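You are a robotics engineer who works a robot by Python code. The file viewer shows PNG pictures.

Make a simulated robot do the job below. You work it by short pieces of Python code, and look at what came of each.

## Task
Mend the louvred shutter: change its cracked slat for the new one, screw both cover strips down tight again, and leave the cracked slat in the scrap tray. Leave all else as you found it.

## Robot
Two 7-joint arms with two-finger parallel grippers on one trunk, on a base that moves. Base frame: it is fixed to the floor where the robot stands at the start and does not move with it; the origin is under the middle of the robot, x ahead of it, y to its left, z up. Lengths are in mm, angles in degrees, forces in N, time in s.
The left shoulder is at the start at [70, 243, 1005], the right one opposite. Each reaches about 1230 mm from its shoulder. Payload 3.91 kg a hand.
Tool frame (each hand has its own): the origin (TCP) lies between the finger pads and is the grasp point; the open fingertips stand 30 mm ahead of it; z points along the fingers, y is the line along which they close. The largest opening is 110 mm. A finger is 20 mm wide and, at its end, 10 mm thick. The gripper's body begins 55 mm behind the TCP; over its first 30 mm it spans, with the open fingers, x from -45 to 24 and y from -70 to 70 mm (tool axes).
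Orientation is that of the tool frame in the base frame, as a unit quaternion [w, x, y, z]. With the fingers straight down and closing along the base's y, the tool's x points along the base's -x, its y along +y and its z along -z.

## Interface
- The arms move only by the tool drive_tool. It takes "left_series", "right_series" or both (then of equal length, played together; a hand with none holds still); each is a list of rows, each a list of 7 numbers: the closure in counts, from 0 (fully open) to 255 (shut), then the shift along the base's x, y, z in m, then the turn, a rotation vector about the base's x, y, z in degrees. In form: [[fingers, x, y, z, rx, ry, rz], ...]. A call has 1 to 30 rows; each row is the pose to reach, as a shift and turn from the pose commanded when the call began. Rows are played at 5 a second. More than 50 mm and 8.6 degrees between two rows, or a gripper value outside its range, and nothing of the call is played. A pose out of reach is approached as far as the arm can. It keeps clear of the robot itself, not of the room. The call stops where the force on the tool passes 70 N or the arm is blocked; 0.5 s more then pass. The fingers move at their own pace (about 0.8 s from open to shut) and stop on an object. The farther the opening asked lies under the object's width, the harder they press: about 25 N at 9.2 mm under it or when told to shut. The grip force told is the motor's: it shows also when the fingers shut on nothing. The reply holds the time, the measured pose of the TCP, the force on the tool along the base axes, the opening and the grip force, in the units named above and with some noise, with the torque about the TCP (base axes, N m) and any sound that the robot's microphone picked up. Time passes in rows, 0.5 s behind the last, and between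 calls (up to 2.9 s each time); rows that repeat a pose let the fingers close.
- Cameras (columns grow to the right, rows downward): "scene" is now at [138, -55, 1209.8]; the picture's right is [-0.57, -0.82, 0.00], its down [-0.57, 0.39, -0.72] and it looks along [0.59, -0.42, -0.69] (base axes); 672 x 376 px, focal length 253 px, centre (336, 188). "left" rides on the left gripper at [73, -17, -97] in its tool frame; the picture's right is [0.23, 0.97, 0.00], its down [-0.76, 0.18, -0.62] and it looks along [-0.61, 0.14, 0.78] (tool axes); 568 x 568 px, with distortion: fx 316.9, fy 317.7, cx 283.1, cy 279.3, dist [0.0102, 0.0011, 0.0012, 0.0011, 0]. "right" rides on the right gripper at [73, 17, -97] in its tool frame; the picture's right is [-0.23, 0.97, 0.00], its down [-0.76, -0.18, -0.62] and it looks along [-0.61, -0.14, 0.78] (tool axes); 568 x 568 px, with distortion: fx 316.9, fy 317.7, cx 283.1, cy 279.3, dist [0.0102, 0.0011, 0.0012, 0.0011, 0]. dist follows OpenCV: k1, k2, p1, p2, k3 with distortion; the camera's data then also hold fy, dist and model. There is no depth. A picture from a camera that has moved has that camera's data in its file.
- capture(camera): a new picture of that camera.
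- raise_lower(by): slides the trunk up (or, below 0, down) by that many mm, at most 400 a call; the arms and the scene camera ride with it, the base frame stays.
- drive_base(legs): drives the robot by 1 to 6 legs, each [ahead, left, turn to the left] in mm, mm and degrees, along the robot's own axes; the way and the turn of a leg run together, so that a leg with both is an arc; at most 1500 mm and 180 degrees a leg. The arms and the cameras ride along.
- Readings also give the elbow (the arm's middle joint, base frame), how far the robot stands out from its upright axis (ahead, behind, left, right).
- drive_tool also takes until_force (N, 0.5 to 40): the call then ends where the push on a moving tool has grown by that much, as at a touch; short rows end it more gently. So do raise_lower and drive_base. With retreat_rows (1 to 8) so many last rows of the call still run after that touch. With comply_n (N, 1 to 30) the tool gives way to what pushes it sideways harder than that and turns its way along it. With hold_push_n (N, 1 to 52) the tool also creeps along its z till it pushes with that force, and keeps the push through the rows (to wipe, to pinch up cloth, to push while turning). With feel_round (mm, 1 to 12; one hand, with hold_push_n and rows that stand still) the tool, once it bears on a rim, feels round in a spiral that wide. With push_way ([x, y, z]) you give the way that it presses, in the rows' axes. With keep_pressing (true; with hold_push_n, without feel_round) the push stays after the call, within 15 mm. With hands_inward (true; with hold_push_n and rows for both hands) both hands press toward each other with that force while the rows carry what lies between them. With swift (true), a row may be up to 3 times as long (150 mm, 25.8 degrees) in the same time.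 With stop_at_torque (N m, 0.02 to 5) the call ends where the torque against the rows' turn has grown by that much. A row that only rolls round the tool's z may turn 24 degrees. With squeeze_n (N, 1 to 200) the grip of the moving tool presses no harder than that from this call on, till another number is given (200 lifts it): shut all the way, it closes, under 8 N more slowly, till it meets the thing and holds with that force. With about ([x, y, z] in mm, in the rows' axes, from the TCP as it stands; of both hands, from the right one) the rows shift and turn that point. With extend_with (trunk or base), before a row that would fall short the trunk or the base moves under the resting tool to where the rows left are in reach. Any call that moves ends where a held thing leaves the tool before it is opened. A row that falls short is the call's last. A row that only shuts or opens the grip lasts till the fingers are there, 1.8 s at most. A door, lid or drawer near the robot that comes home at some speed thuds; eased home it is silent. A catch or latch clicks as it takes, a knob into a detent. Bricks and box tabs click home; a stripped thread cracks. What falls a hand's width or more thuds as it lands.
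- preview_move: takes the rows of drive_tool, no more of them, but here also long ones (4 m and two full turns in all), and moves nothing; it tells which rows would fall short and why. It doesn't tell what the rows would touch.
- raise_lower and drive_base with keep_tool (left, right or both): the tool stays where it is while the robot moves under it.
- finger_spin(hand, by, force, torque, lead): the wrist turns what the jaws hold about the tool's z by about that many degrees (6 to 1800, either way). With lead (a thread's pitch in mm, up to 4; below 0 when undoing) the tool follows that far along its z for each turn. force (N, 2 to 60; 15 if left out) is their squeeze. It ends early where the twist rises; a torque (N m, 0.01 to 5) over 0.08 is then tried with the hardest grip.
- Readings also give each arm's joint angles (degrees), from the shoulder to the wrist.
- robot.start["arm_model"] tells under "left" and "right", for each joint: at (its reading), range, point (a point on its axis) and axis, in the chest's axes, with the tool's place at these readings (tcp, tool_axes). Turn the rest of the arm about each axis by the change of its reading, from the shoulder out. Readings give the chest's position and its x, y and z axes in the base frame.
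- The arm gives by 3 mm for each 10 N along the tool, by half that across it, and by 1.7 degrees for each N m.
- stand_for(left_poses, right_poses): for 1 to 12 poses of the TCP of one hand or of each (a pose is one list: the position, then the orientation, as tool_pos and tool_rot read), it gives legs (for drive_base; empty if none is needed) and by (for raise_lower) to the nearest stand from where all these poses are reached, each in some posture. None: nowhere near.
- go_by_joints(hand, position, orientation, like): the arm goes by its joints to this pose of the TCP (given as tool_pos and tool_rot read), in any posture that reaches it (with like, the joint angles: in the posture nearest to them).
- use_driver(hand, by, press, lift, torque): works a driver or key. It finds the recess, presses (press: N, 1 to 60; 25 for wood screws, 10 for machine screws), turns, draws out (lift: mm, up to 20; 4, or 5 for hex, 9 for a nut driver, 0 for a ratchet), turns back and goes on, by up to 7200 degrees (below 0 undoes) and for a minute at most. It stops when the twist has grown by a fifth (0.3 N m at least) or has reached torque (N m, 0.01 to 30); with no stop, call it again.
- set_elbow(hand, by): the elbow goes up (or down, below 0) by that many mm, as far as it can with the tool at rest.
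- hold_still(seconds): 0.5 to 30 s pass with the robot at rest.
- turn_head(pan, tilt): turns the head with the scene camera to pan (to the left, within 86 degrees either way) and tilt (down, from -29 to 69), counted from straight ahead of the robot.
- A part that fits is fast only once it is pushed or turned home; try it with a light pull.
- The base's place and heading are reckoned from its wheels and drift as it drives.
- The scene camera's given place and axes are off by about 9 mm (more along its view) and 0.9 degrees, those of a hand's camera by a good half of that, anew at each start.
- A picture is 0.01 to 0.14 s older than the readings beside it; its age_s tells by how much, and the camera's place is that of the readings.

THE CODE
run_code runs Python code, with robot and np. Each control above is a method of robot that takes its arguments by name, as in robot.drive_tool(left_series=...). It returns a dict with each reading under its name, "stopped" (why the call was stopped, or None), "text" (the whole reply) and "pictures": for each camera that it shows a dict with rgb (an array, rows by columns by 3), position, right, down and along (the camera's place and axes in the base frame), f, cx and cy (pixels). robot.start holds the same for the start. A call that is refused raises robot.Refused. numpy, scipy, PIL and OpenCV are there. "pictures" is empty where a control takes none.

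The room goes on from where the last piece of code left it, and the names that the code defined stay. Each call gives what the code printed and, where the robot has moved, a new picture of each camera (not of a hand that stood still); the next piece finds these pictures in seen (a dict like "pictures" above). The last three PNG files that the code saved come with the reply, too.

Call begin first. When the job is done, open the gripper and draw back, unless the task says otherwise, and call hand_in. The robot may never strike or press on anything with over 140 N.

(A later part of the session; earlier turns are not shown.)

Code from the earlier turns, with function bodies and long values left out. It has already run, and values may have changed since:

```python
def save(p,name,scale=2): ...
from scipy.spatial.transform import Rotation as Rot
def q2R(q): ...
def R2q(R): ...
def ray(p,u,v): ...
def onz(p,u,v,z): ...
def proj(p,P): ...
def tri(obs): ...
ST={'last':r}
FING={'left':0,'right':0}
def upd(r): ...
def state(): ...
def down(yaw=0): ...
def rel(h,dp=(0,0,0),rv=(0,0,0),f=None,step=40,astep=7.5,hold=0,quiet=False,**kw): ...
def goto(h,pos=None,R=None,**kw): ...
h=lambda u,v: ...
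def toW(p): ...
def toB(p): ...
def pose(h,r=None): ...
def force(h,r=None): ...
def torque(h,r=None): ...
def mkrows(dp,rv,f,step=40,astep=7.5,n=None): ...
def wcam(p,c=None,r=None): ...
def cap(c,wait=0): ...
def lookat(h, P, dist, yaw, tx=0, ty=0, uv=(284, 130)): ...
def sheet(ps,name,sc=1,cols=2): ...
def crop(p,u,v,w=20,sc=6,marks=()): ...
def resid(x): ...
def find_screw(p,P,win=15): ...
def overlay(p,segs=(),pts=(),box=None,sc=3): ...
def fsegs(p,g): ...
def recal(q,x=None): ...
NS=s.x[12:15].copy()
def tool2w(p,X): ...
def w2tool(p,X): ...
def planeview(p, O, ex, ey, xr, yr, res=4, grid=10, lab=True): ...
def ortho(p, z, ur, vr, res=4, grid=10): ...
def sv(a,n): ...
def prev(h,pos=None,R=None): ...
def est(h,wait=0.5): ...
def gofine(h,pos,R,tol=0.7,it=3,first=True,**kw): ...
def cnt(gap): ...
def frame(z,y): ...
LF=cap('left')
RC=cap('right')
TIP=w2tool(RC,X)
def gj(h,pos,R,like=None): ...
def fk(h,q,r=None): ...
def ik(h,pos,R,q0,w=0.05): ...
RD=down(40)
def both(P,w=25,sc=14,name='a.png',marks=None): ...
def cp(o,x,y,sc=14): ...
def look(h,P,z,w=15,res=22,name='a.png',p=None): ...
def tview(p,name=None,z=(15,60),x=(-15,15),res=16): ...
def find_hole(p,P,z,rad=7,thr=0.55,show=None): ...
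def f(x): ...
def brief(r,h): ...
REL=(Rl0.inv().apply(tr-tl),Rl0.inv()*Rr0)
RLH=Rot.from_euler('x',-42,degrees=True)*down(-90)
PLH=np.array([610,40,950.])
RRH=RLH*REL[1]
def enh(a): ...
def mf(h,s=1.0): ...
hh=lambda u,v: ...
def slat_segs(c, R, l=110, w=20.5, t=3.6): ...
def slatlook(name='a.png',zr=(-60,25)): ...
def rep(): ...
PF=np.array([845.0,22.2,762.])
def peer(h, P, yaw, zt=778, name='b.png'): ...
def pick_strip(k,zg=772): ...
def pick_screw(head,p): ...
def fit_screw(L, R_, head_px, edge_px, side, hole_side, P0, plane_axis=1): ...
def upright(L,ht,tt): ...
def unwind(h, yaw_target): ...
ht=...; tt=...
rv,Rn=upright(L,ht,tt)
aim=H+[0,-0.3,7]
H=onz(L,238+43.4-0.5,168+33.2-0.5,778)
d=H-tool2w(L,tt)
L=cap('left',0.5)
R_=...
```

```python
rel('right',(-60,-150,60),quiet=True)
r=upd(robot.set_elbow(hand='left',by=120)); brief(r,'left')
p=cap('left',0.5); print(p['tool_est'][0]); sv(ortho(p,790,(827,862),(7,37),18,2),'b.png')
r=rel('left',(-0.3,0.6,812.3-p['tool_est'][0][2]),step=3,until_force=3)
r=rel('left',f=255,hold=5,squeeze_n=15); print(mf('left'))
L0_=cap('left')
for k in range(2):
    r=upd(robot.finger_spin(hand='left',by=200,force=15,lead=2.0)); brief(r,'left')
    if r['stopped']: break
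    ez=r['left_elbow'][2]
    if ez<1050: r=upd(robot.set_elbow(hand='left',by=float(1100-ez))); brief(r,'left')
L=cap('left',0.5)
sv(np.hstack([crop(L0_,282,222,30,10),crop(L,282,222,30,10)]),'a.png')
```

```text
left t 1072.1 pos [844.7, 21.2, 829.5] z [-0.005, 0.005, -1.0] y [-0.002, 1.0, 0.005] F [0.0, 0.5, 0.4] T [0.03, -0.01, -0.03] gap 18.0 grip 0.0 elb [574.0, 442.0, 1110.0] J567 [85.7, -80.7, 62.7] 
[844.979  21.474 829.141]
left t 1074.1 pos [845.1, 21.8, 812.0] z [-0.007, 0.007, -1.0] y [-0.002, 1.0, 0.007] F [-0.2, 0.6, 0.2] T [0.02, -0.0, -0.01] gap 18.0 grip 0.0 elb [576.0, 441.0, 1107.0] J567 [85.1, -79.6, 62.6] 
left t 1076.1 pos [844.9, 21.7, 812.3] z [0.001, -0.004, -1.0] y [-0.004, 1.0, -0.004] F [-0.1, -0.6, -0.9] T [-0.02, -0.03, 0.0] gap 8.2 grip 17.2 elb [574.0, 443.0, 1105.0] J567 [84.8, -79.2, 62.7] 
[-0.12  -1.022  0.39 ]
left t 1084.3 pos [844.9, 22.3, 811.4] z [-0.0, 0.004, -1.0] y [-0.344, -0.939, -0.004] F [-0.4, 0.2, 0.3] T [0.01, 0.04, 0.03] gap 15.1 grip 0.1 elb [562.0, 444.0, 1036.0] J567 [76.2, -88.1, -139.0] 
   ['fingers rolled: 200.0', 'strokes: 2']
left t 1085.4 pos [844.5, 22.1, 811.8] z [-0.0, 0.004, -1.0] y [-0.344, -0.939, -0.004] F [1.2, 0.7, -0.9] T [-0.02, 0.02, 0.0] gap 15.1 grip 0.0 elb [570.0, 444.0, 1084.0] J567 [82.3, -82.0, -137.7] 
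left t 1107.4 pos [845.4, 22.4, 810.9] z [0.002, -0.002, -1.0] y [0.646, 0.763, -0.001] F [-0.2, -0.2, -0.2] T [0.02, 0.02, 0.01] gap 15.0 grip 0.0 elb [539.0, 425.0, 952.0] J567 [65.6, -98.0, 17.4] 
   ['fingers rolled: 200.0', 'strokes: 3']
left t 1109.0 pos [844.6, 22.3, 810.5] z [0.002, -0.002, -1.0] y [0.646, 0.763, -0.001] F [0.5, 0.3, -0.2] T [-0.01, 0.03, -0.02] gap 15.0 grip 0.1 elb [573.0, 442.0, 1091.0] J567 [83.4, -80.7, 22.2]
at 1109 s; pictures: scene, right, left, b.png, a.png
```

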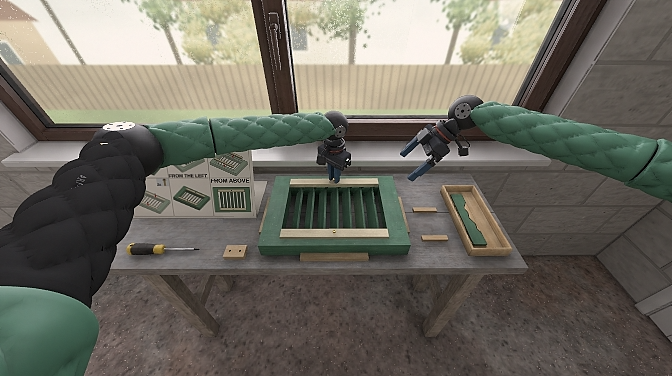

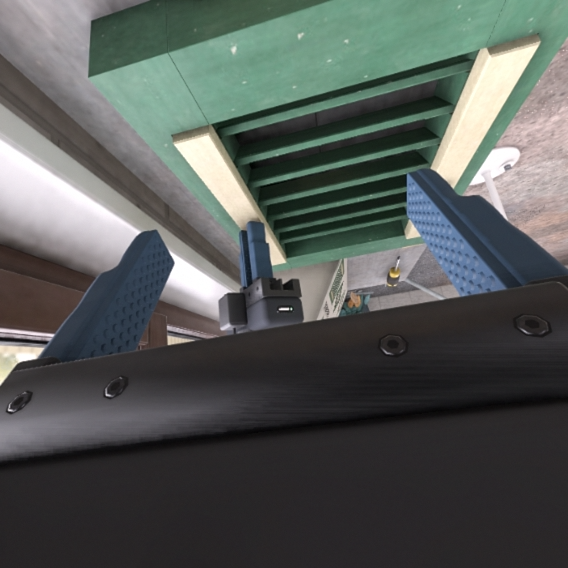

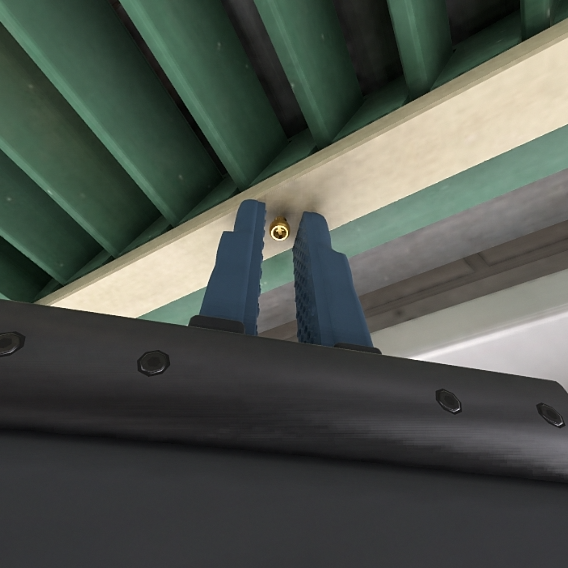

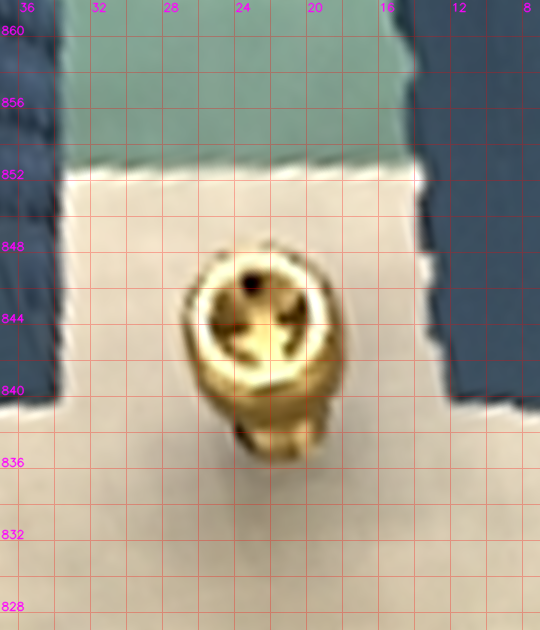

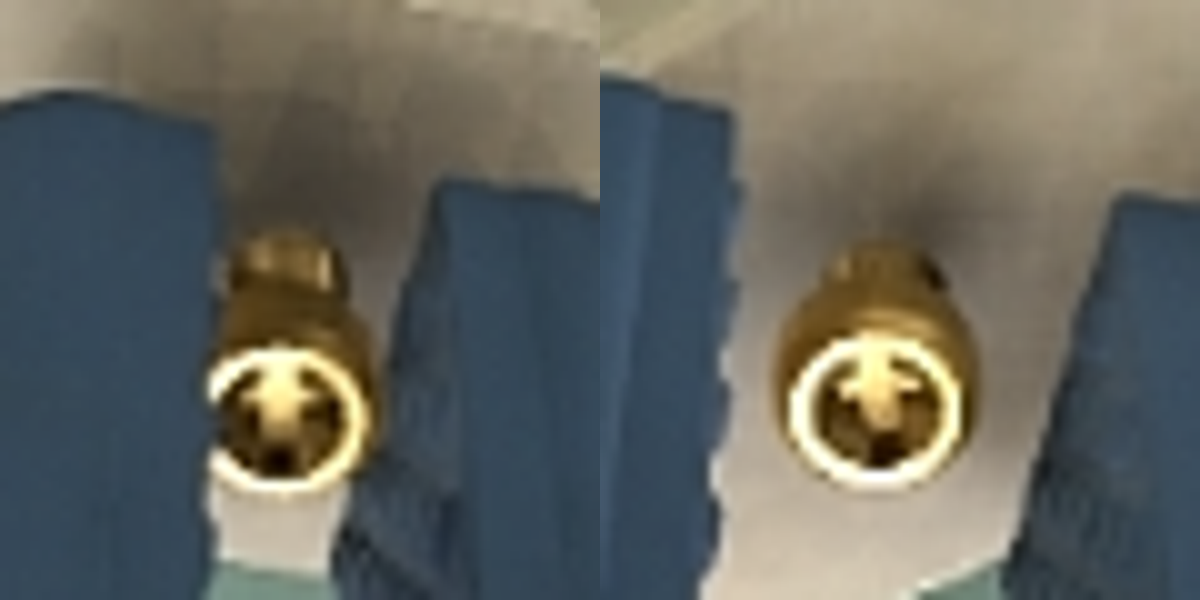

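```python
r=rel('left',f=255,hold=5,squeeze_n=15,quiet=True); z0=pose('left')[0][2]
r=rel('left',(0,0,4),step=0.8,until_force=3); print(pose('left')[0][2]-z0)
if r['stopped']:
    r=upd(robot.finger_spin(hand='left',by=150,force=15,lead=2.0)); brief(r,'left')
    rel('left',f=cnt(18),hold=1,quiet=True,squeeze_n=200)
    rel('left',(0,0,20),step=5,quiet=True); rel('left',(0,0,50),quiet=True)
    goto('left',(640,150,900),None,quiet=True)
    unwind('left',0)
    FING['left']=cnt(56)
    goto('left',(590,420,900),down(45),quiet=True)
    p=gofine('left',(584,549,810),down(92.2),it=2); brief(ST['last'],'left')
    sv(ortho(p,736,(540,630),(440,660),5),'a.png')
```

```text
left t 1112.5 pos [844.3, 22.5, 810.1] z [-0.004, -0.01, -1.0] y [0.648, 0.762, -0.01] F [-1.8, -1.2, 0.1] T [-0.02, -0.01, 0.01] gap 8.2 grip 18.1 elb [573.0, 444.0, 1087.0] J567 [83.5, -80.7, 22.0] STOP stopped in row 4 (left hand): the force on the tool changed 
0.10000000000002274
left t 1119.3 pos [844.1, 22.7, 809.9] z [0.0, -0.002, -1.0] y [-0.179, -0.984, 0.002] F [-0.1, 0.6, 0.3] T [0.03, 0.0, -0.03] gap 15.1 grip 0.0 elb [562.0, 442.0, 1028.0] J567 [75.6, -88.4, -129.3] 
   ['fingers rolled: 150.0', 'strokes: 2']
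yaw 169.66546526263087 turn 190.33453473736913
left at [584.4, 547.9, 809.2] err [-0.4, 1.1, 0.8] [0.27, -0.08, -0.19] F [-0.2, -0.4, -0.6] gap 56.1
left t 1134.9 pos [584.4, 547.3, 809.2] z [-0.003, -0.005, -1.0] y [-0.999, -0.042, 0.003] F [-0.2, -0.4, -0.6] T [0.01, -0.02, 0.01] gap 56.1 grip 0.1 elb [147.0, 779.0, 1112.0] J567 [79.5, -78.1, 125.1]
at 1135 s; pictures: scene, left, a.png
```

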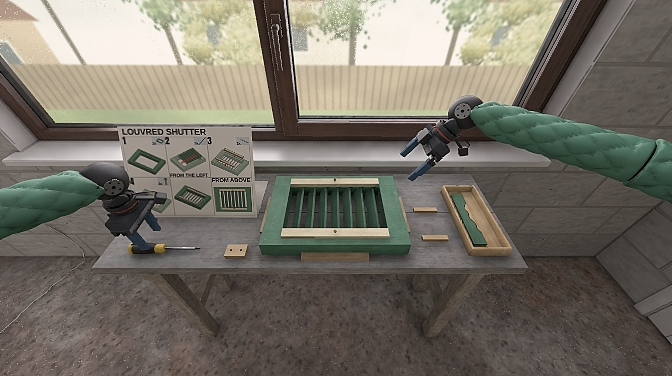

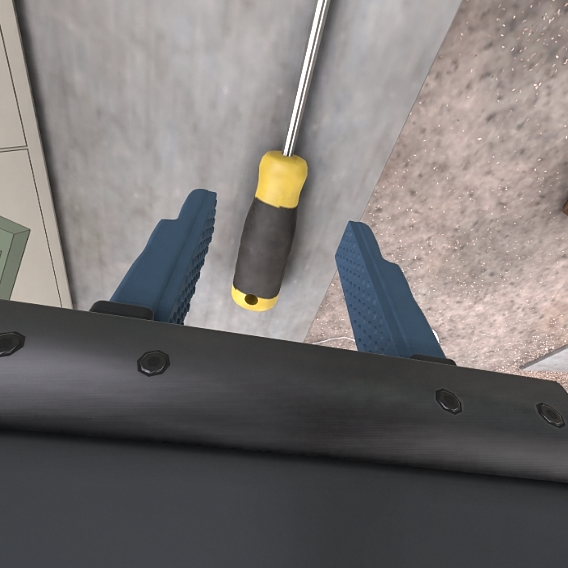

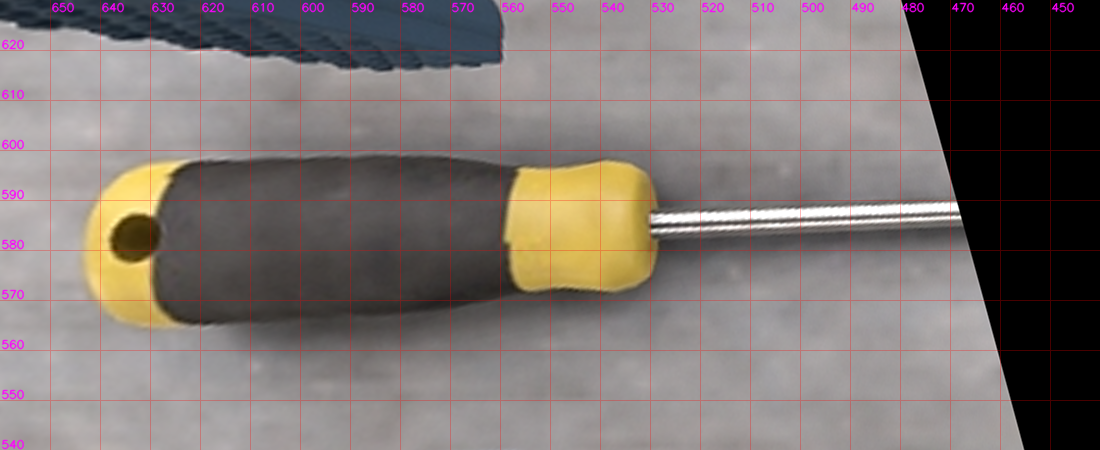

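```python
rel('left',(0,1.2,-46),quiet=True)
r=rel('left',(0,0,-18),step=1.5,until_force=3)
rel('left',(0,0,1.7),quiet=True)
rel('left',f=cnt(34),hold=1,quiet=True); r=rel('left',f=255,hold=4,squeeze_n=200)
DRV_PICK2=est('left'); print(DRV_PICK2[0])
rel('left',(0,0,15),step=5,quiet=True); rel('left',(0,0,150),quiet=True)
goto('left',(590,330,950),down(0),quiet=True)
goto('left',(600,150,970),down(-90),quiet=True)
p=gofine('left',PLH,RLH,it=2); brief(ST['last'],'left')
FING['right']=cnt(50)
goto('right',(700,-220,1020),Rot.from_euler('x',35,degrees=True)*down(45),quiet=True)
tl=p['tool_est'][0]; PR=tl+RLH.apply(REL[0])
p=gofine('right',PR-RRH.apply([0,0,100]),RRH,it=2); brief(ST['last'],'right')
L=cap('left',0.5); R_=cap('right')
sv(np.hstack([crop(L,285,160,150,2.5 and 3),crop(LF,285,160,150,3)]),'a.png')
```

```text
left t 1139.2 pos [584.4, 548.8, 749.4] z [0.0, 0.0, -1.0] y [-0.999, -0.037, 0.0] F [1.0, -0.0, 0.0] T [0.01, -0.02, -0.04] gap 56.1 grip 0.1 elb [162.0, 776.0, 1095.0] J567 [75.7, -73.1, 125.1] STOP stopped in row 11 (left hand): the force on the tool changed
left t 1142.1 pos [584.3, 550.4, 752.1] z [-0.004, -0.002, -1.0] y [-0.999, -0.037, 0.004] F [0.2, 0.3, 1.5] T [-0.0, 0.06, -0.01] gap 26.5 grip 25.4 elb [158.0, 778.0, 1100.0] J567 [76.1, -73.3, 125.0] 
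[584.42  549.879 751.715]
left at [609.9, 39.5, 949.7] err [0.1, 0.5, 0.3] [0.18, 0.21, 0.09] F [0.6, -0.2, 0.3] gap 26.4
left t 1155.8 pos [609.1, 39.8, 950.1] z [0.002, -0.672, -0.741] y [1.0, -0.001, 0.004] F [0.6, -0.2, 0.3] T [0.03, -0.01, -0.01] gap 26.4 grip 25.3 elb [413.0, 611.0, 956.0] J567 [87.1, -67.1, -19.2] 
right at [611.6, -70.3, 1037.1] err [0.4, -1.3, -0.4] [-0.14, -0.21, 0.14] F [-0.5, -0.5, 1.3] gap 50.4
right t 1161.1 pos [612.1, -71.0, 1037.7] z [-0.009, 0.702, -0.712] y [0.003, 0.712, 0.702] F [-0.5, -0.5, 1.3] T [0.02, -0.02, -0.01] gap 50.4 grip 0.0 elb [411.0, -668.0, 1167.0] J567 [108.6, -49.5, 65.1]
at 1162 s; pictures: scene, right, left, a.png
```

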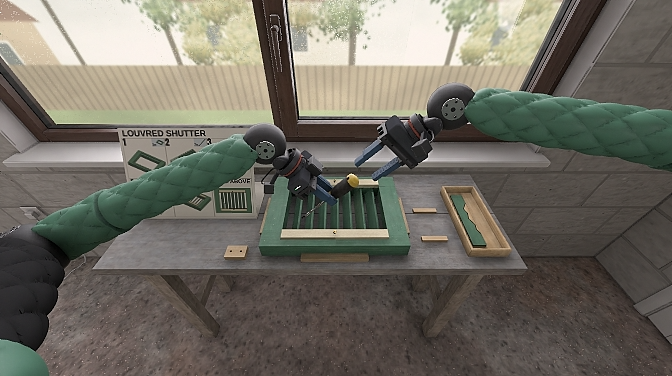

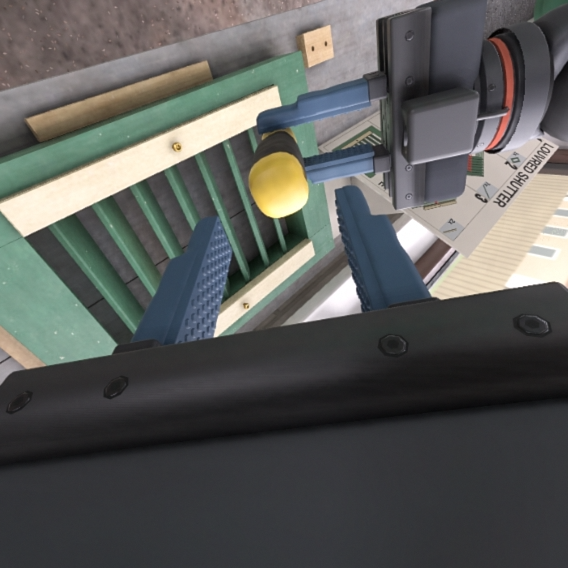

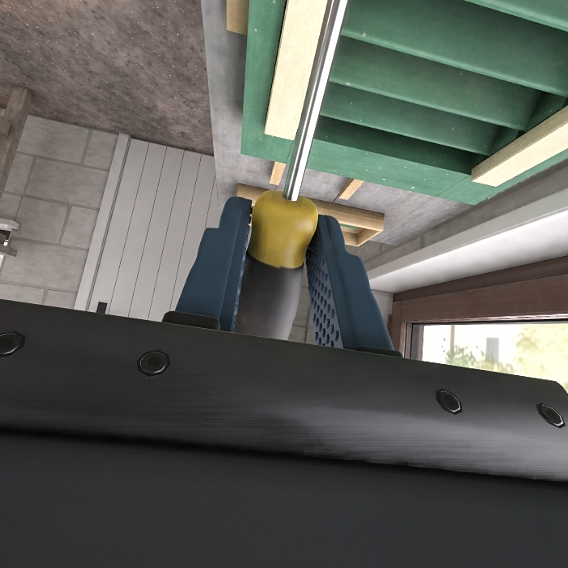

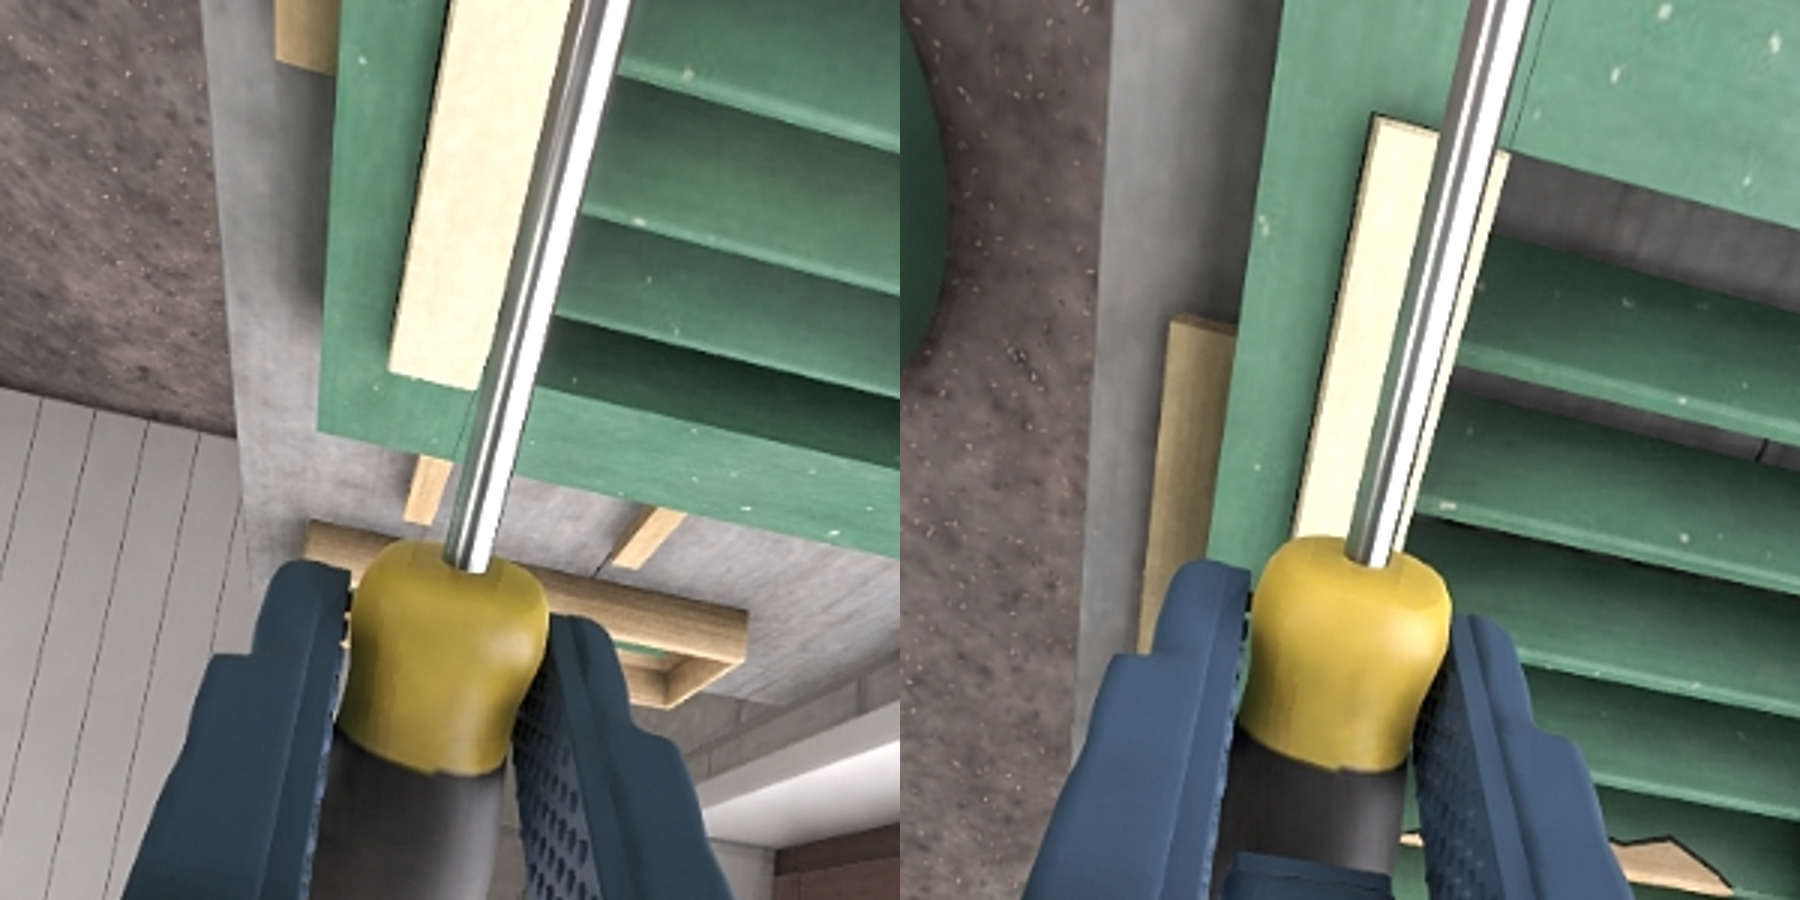

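```python
PR=L['tool_est'][0]+RLH.apply(REL[0])+RRH.apply([0,0,-0.5])+[-0.4,0,0]
d=PR-R_['tool_est'][0]
r=rel('right',d,step=6,until_force=4)
L=cap('left',0.5); R_=cap('right'); print(w2tool(L,R_['tool_est'][0]),REL[0])
sv(np.hstack([crop(L,275,290,55,7),crop(LF,275,290,55,7)]),'a.png'); sv(crop(R_,280,250,110,4),'b.png')
```

```text
right t 1167.0 pos [610.2, -3.8, 964.2] z [-0.009, 0.702, -0.712] y [0.003, 0.712, 0.702] F [-0.4, 0.2, -0.2] T [-0.04, 0.0, 0.04] gap 50.4 grip 0.0 elb [464.0, -618.0, 1141.0] J567 [98.2, -43.0, 72.1] 
[-43.112   0.044  18.22 ] [-41.012   1.233  16.   ]
at 1168 s; pictures: scene, right, a.png, b.png
```

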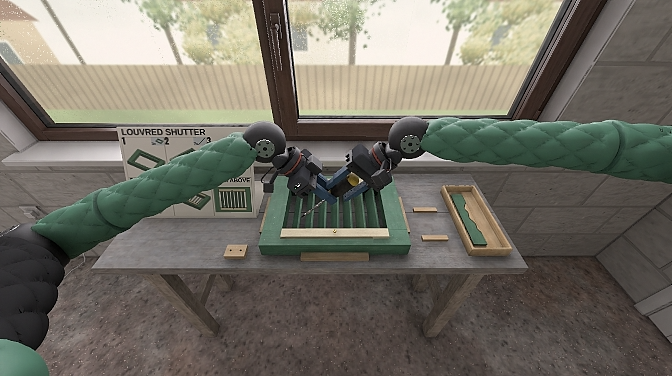

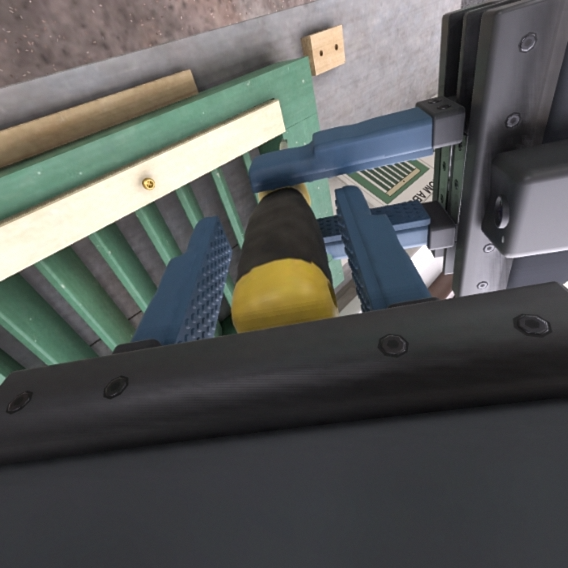

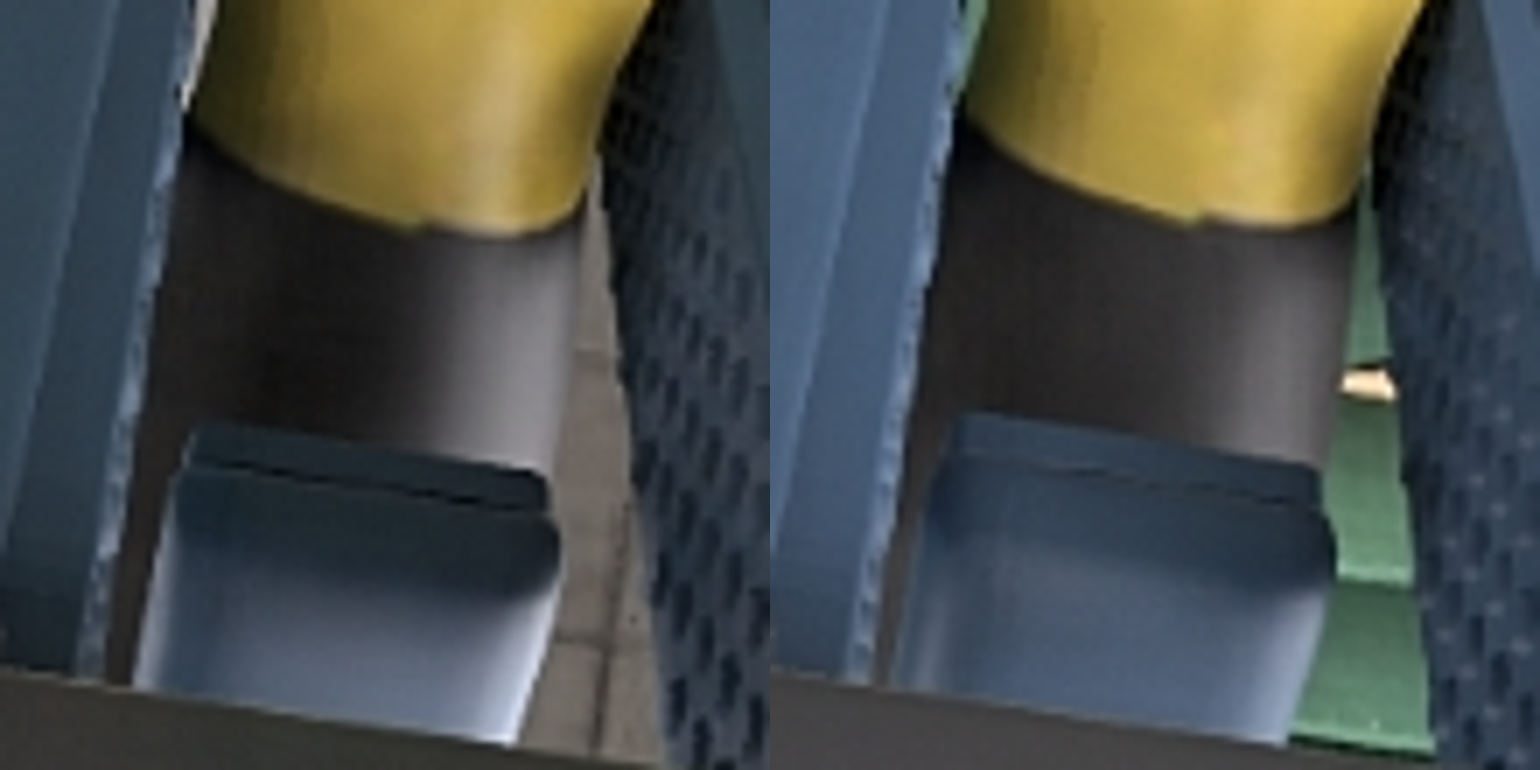

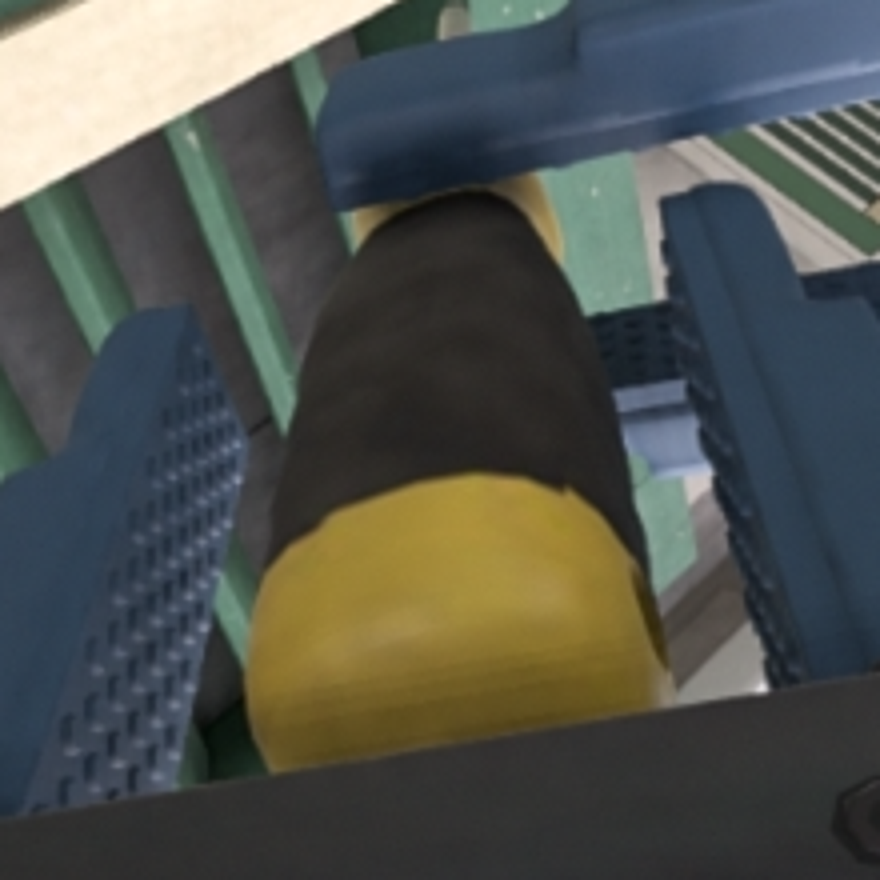

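```python
rel('right',RRH.apply([-0.5,2.8,1.2]),quiet=True)
R_=cap('right',0.5); L=cap('left'); sv(np.hstack([crop(R_,280,250,110,4),crop(RC,280,250,110,4)]),'b.png')
rel('right',f=cnt(38),hold=1,quiet=True)
r=rel('right',f=255,hold=4,squeeze_n=200); print('left F',force('left'))
rel('left',f=cnt(50),hold=3,quiet=True)
rel('left',RLH.apply([0,0,-70]),step=15,quiet=True)
rel('left',RLH.apply([95,0,0]),quiet=True)
LG=cap('left',0.5); RC2=cap('right')
tipg=tool2w(RC2,TIP); u,v=proj(LG,tipg)[0]; u2,v2=proj(RC2,tipg)[0]; print(u,v,u2,v2)
sv(np.hstack([crop(LG,u,v,30,12,[(u,v)]),crop(RC2,u2,v2,30,12,[(u2,v2)])]),'a.png')
```

```text
right t 1171.1 pos [611.0, -1.9, 965.0] z [-0.01, 0.699, -0.715] y [0.003, 0.715, 0.699] F [-0.7, 0.2, -0.7] T [-0.05, -0.06, -0.02] gap 28.7 grip 25.2 elb [466.0, -616.0, 1143.0] J567 [98.2, -43.1, 72.3] 
left F [ 0.394  0.367 -0.7  ]
291.02430914941874 122.6813455846247 281.85632095920863 139.06419912282698
at 1176 s; pictures: scene, right, left, b.png, a.png
```

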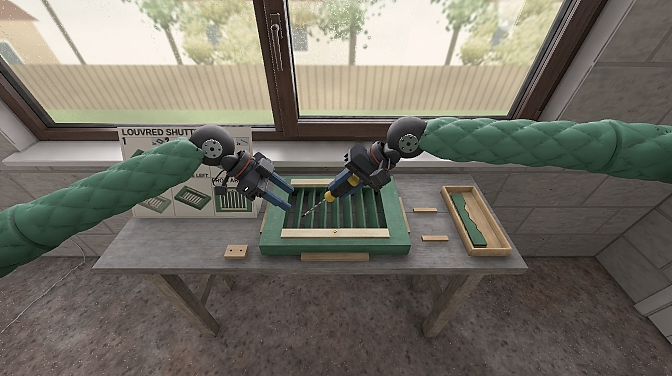

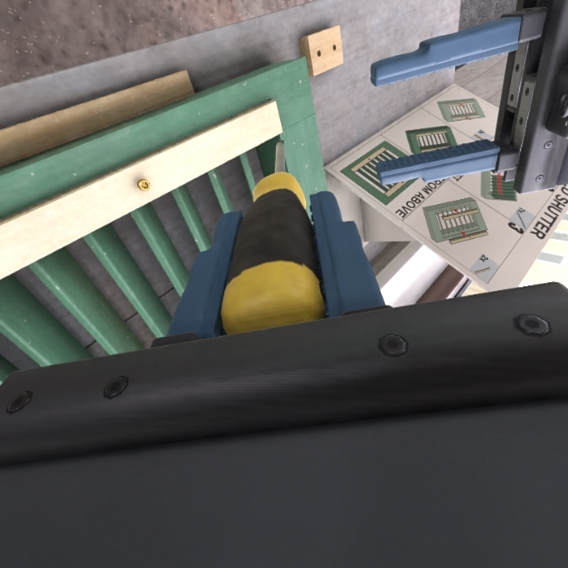

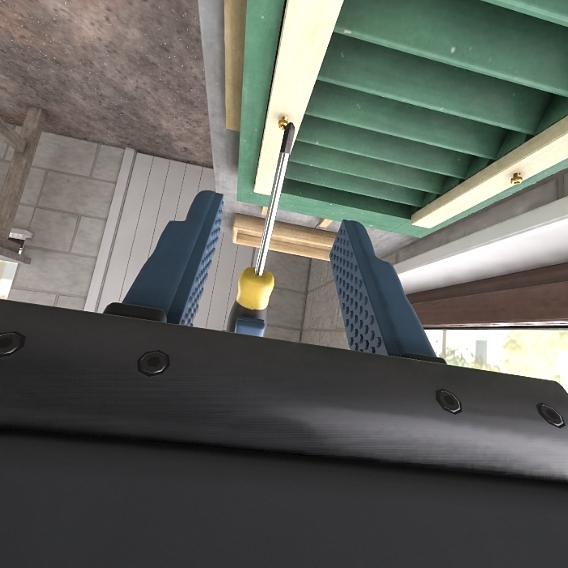

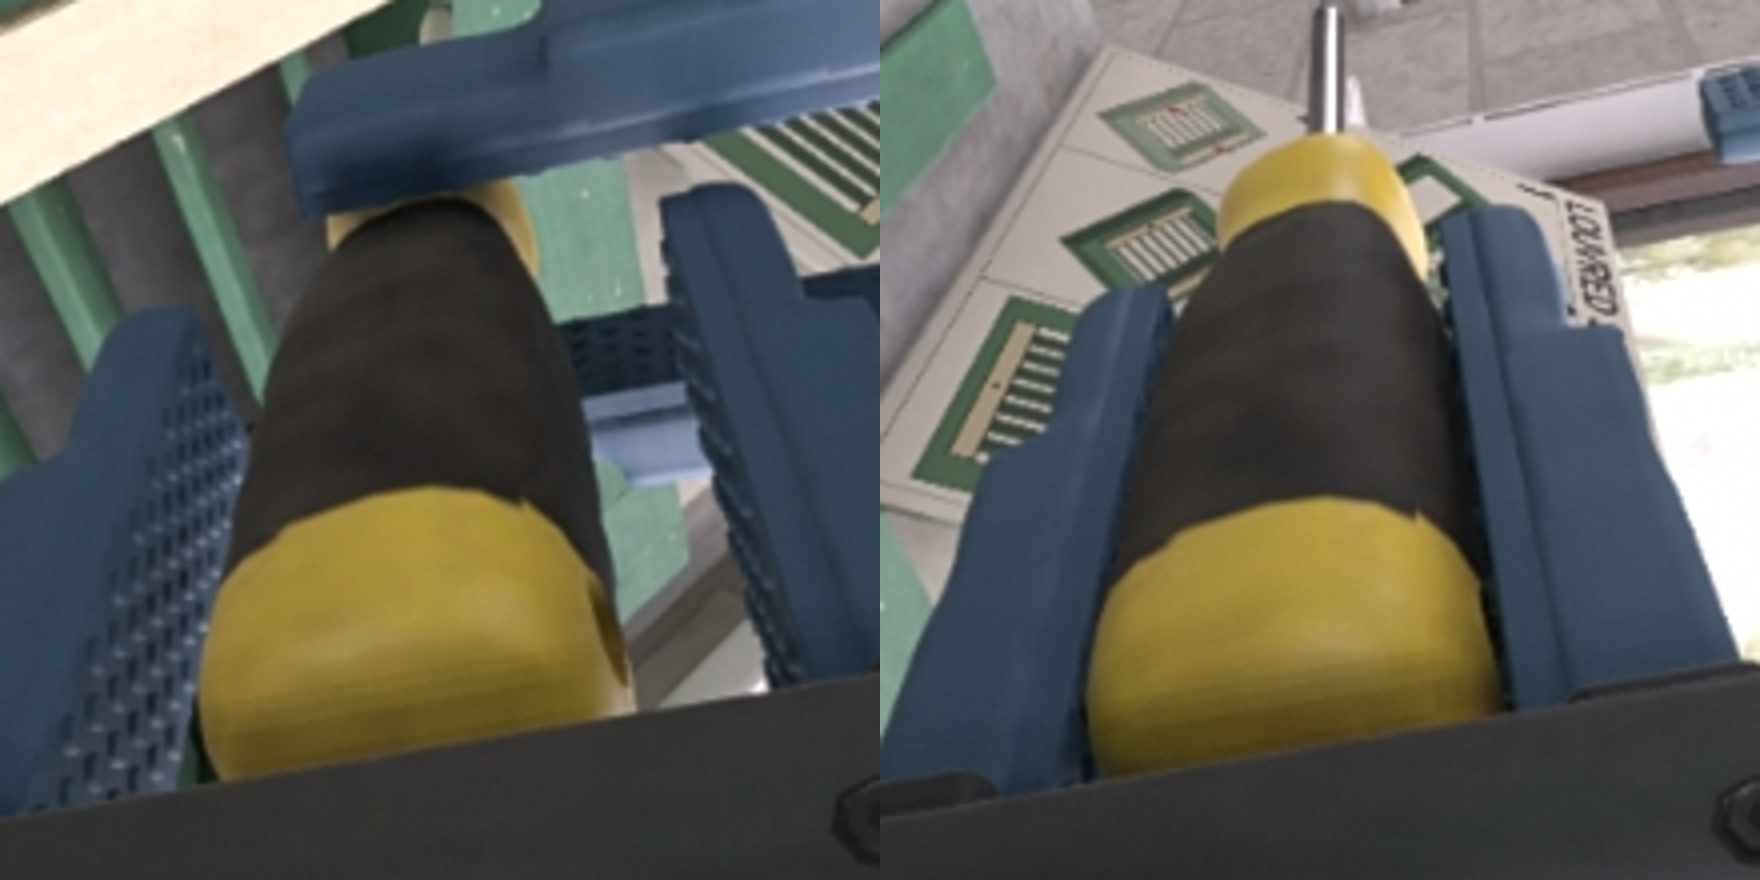

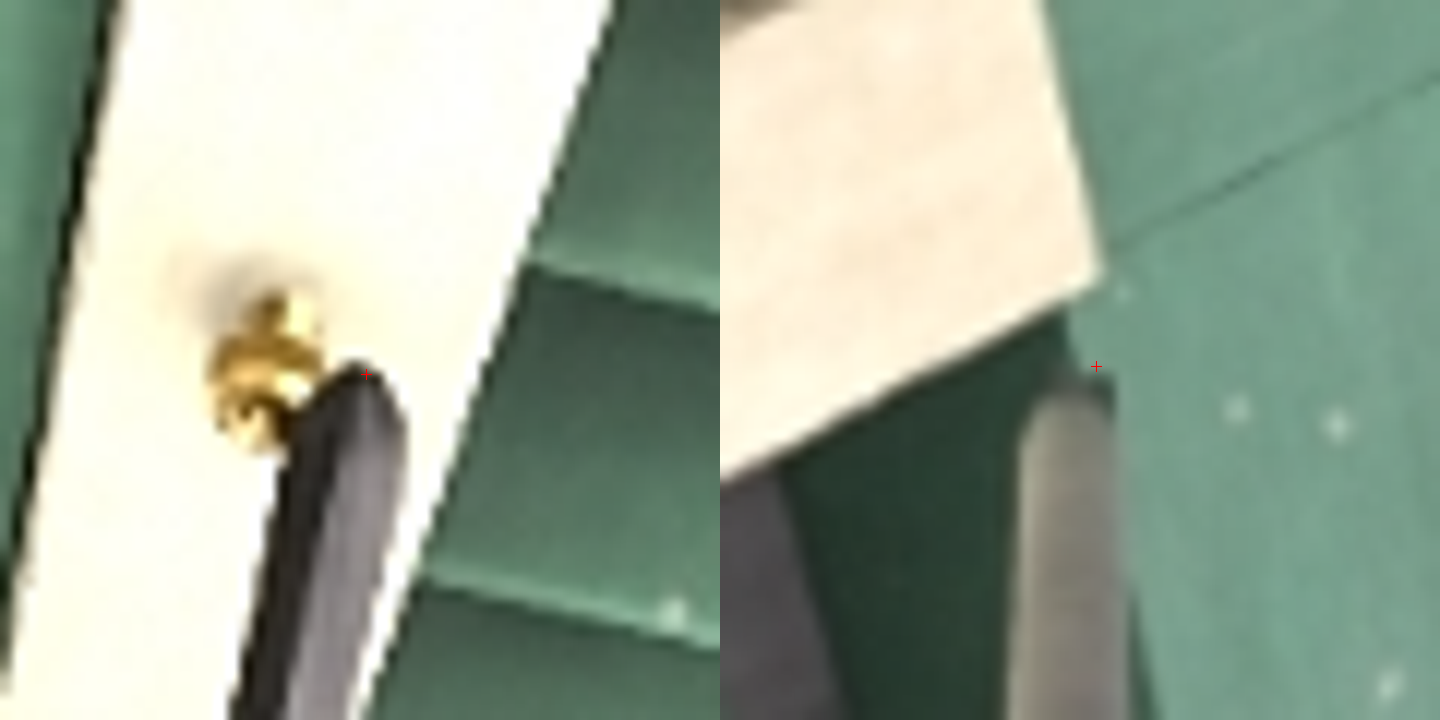

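```python
X,e=tri([(LG,290.6,121.5),(RC2,280.1,139.4)]); TIP=w2tool(RC2,X); print(TIP,e); TIPPX=(280.1,139.4)
rel('left',(0,130,20),quiet=True)
goto('right',(612,0,1010),down(0)); goto('right',None,down(40),quiet=True)
NS3=np.array([612.4,20.4,785.0])
p=gofine('right',NS3+[0,0,14]-RD.apply(TIP),RD,it=2); brief(ST['last'],'right')
FING['left']=0
pl,Rl=lookat('left',NS+[0,0,10],290,-90,0,-30,(284,215))
goto('left',pl,Rl)
L,R_=both(NS3+[0,0,4],marks=lambda R_:[NS3,tool2w(R_,TIP)])
```

```text
[  0.076  -0.533 161.356] [0.13, 0.13]
right t 1179.1 pos [609.8, 0.2, 1009.7] z [-0.001, -0.004, -1.0] y [0.002, 1.0, -0.004] F [-0.0, -0.4, -0.1] T [0.01, -0.01, -0.02] gap 28.7 grip 24.9 elb [534.0, -490.0, 1290.0] J567 [100.0, -79.5, 86.9] 
right at [611.4, 20.8, 959.6] err [0.7, 0.1, 0.8] [0.38, 0.11, -0.1] F [0.2, 0.6, 0.1] gap 28.7
right t 1183.9 pos [611.5, 20.3, 960.2] z [0.002, -0.008, -1.0] y [-0.644, 0.765, -0.008] F [0.2, 0.6, 0.1] T [-0.0, -0.02, 0.01] gap 28.7 grip 25.2 elb [557.0, -470.0, 1252.0] J567 [94.9, -78.6, 49.1] 
left t 1185.1 pos [601.4, 150.0, 897.1] z [-0.002, -0.5, -0.866] y [1.0, -0.002, -0.001] F [0.1, 0.3, -0.5] T [-0.02, -0.01, 0.02] gap 110.1 grip 0.1 elb [351.0, 674.0, 984.0] J567 [86.4, -74.0, -25.4] 
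left crop origin 253 187 sc 14 [[278.7, 208.5], [276.7, 222.4]]
right crop origin 256 111 sc 14 [[281.7, 135.3], [280.0, 139.2]]
at 1186 s; pictures: scene, right, left, a.png
```

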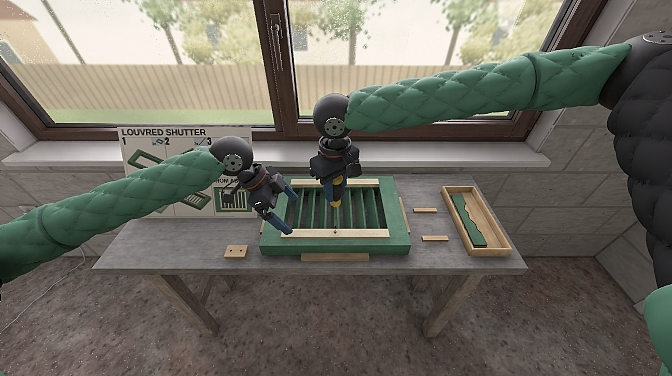

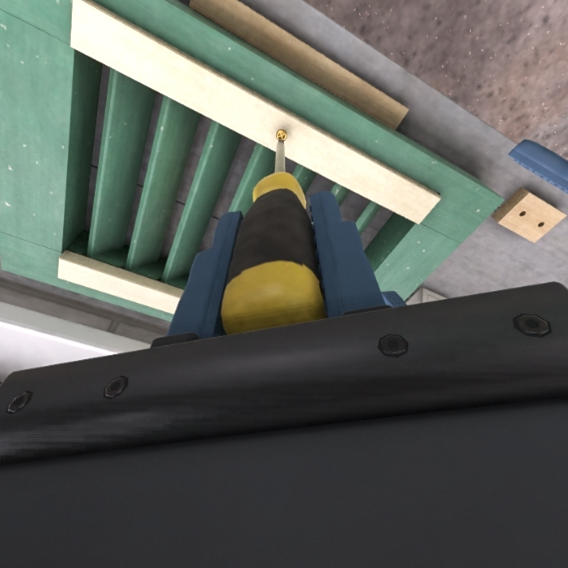

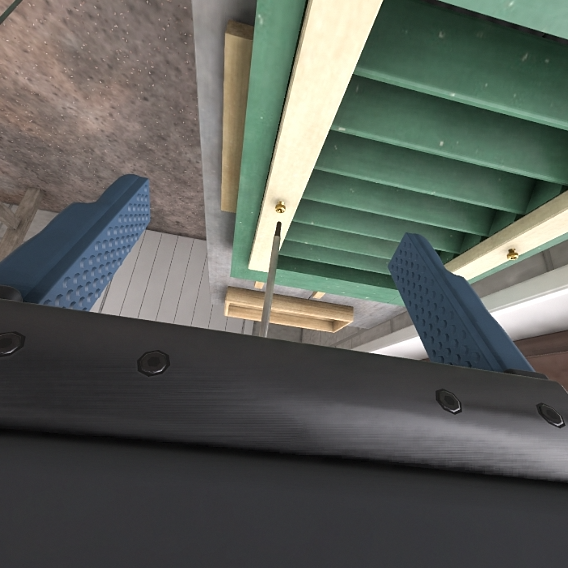

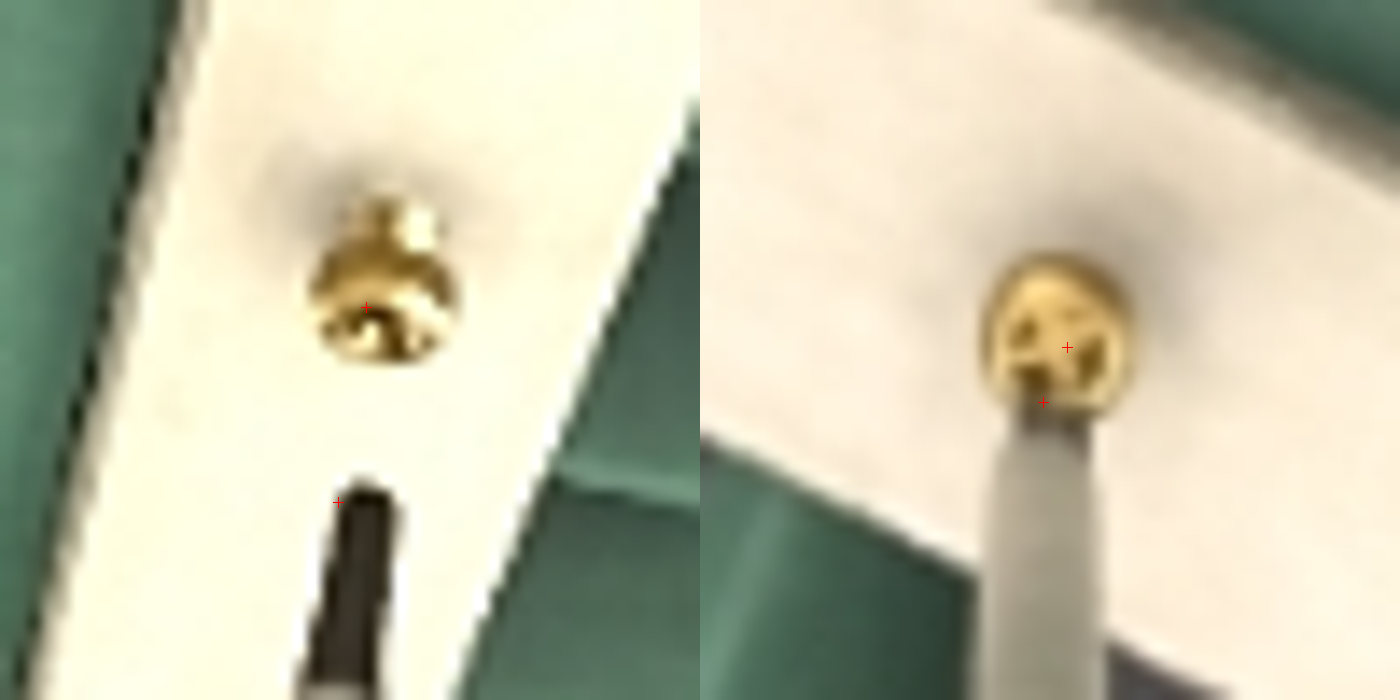

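```python
import inspect
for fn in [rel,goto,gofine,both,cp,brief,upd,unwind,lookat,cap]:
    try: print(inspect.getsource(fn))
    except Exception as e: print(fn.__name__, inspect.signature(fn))
sc_=tri([(L,*cp((253,187),385,298)),(R_,*cp((256,111),1058,338))]); tp=tri([(L,*cp((253,187),368,482)),(R_,*TIPPX)])
print(sc_,tp)
print(pose)
```

```text
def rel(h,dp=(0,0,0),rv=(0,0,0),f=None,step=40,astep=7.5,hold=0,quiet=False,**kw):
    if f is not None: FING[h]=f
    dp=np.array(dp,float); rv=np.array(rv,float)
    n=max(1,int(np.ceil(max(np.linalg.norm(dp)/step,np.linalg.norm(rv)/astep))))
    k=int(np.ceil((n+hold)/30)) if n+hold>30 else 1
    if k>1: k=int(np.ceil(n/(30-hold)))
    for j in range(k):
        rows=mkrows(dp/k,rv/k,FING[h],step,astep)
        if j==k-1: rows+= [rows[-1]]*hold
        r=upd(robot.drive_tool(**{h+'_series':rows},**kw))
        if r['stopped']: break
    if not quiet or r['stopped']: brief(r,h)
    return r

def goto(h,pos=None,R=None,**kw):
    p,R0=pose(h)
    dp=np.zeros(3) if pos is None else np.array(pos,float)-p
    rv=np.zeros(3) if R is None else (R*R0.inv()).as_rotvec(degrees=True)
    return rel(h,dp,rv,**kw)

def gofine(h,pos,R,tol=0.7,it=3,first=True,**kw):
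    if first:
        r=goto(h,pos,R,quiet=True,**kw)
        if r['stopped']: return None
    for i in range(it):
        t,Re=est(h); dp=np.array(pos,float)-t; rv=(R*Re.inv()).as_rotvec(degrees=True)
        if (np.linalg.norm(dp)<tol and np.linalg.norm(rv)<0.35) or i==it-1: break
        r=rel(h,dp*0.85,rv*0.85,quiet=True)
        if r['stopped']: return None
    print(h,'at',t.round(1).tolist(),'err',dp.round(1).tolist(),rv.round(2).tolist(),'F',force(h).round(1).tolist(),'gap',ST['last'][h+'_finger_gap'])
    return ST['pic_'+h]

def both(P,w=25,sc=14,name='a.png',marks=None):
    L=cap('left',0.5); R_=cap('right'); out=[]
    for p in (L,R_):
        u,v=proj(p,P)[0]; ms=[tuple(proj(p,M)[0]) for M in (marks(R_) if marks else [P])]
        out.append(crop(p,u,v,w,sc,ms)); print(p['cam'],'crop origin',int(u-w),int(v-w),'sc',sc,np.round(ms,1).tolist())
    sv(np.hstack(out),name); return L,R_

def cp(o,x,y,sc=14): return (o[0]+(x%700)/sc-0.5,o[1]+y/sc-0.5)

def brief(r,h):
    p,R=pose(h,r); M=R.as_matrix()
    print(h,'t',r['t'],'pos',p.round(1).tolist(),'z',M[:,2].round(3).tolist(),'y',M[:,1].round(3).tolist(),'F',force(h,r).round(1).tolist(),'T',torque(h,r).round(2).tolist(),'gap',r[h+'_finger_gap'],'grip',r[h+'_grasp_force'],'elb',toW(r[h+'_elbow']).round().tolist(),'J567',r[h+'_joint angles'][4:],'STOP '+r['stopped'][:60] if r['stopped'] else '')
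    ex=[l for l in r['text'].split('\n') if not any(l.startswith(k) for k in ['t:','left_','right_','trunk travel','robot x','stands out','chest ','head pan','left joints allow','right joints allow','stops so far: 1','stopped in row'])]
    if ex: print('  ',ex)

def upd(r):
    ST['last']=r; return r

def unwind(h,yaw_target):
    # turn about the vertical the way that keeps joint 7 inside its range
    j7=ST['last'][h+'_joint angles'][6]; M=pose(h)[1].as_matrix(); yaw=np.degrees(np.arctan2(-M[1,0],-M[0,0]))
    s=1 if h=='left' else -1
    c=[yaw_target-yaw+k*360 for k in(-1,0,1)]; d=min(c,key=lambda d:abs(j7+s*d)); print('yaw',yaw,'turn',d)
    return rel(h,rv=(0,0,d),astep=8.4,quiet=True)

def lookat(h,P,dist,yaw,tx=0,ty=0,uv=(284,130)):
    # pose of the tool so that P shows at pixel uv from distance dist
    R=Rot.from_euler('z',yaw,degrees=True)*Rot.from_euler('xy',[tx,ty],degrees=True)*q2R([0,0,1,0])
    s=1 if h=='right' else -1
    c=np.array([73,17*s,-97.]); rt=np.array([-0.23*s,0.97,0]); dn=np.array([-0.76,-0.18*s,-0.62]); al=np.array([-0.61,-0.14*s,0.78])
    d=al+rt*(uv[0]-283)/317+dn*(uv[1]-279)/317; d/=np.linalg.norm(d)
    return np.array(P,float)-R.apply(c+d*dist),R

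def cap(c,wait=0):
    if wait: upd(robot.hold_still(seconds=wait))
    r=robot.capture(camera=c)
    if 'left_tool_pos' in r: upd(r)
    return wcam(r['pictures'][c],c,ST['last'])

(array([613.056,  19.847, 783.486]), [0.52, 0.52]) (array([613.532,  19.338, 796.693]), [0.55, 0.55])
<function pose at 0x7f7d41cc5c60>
at 1186 s; pictures: none, as the robot has not moved
```

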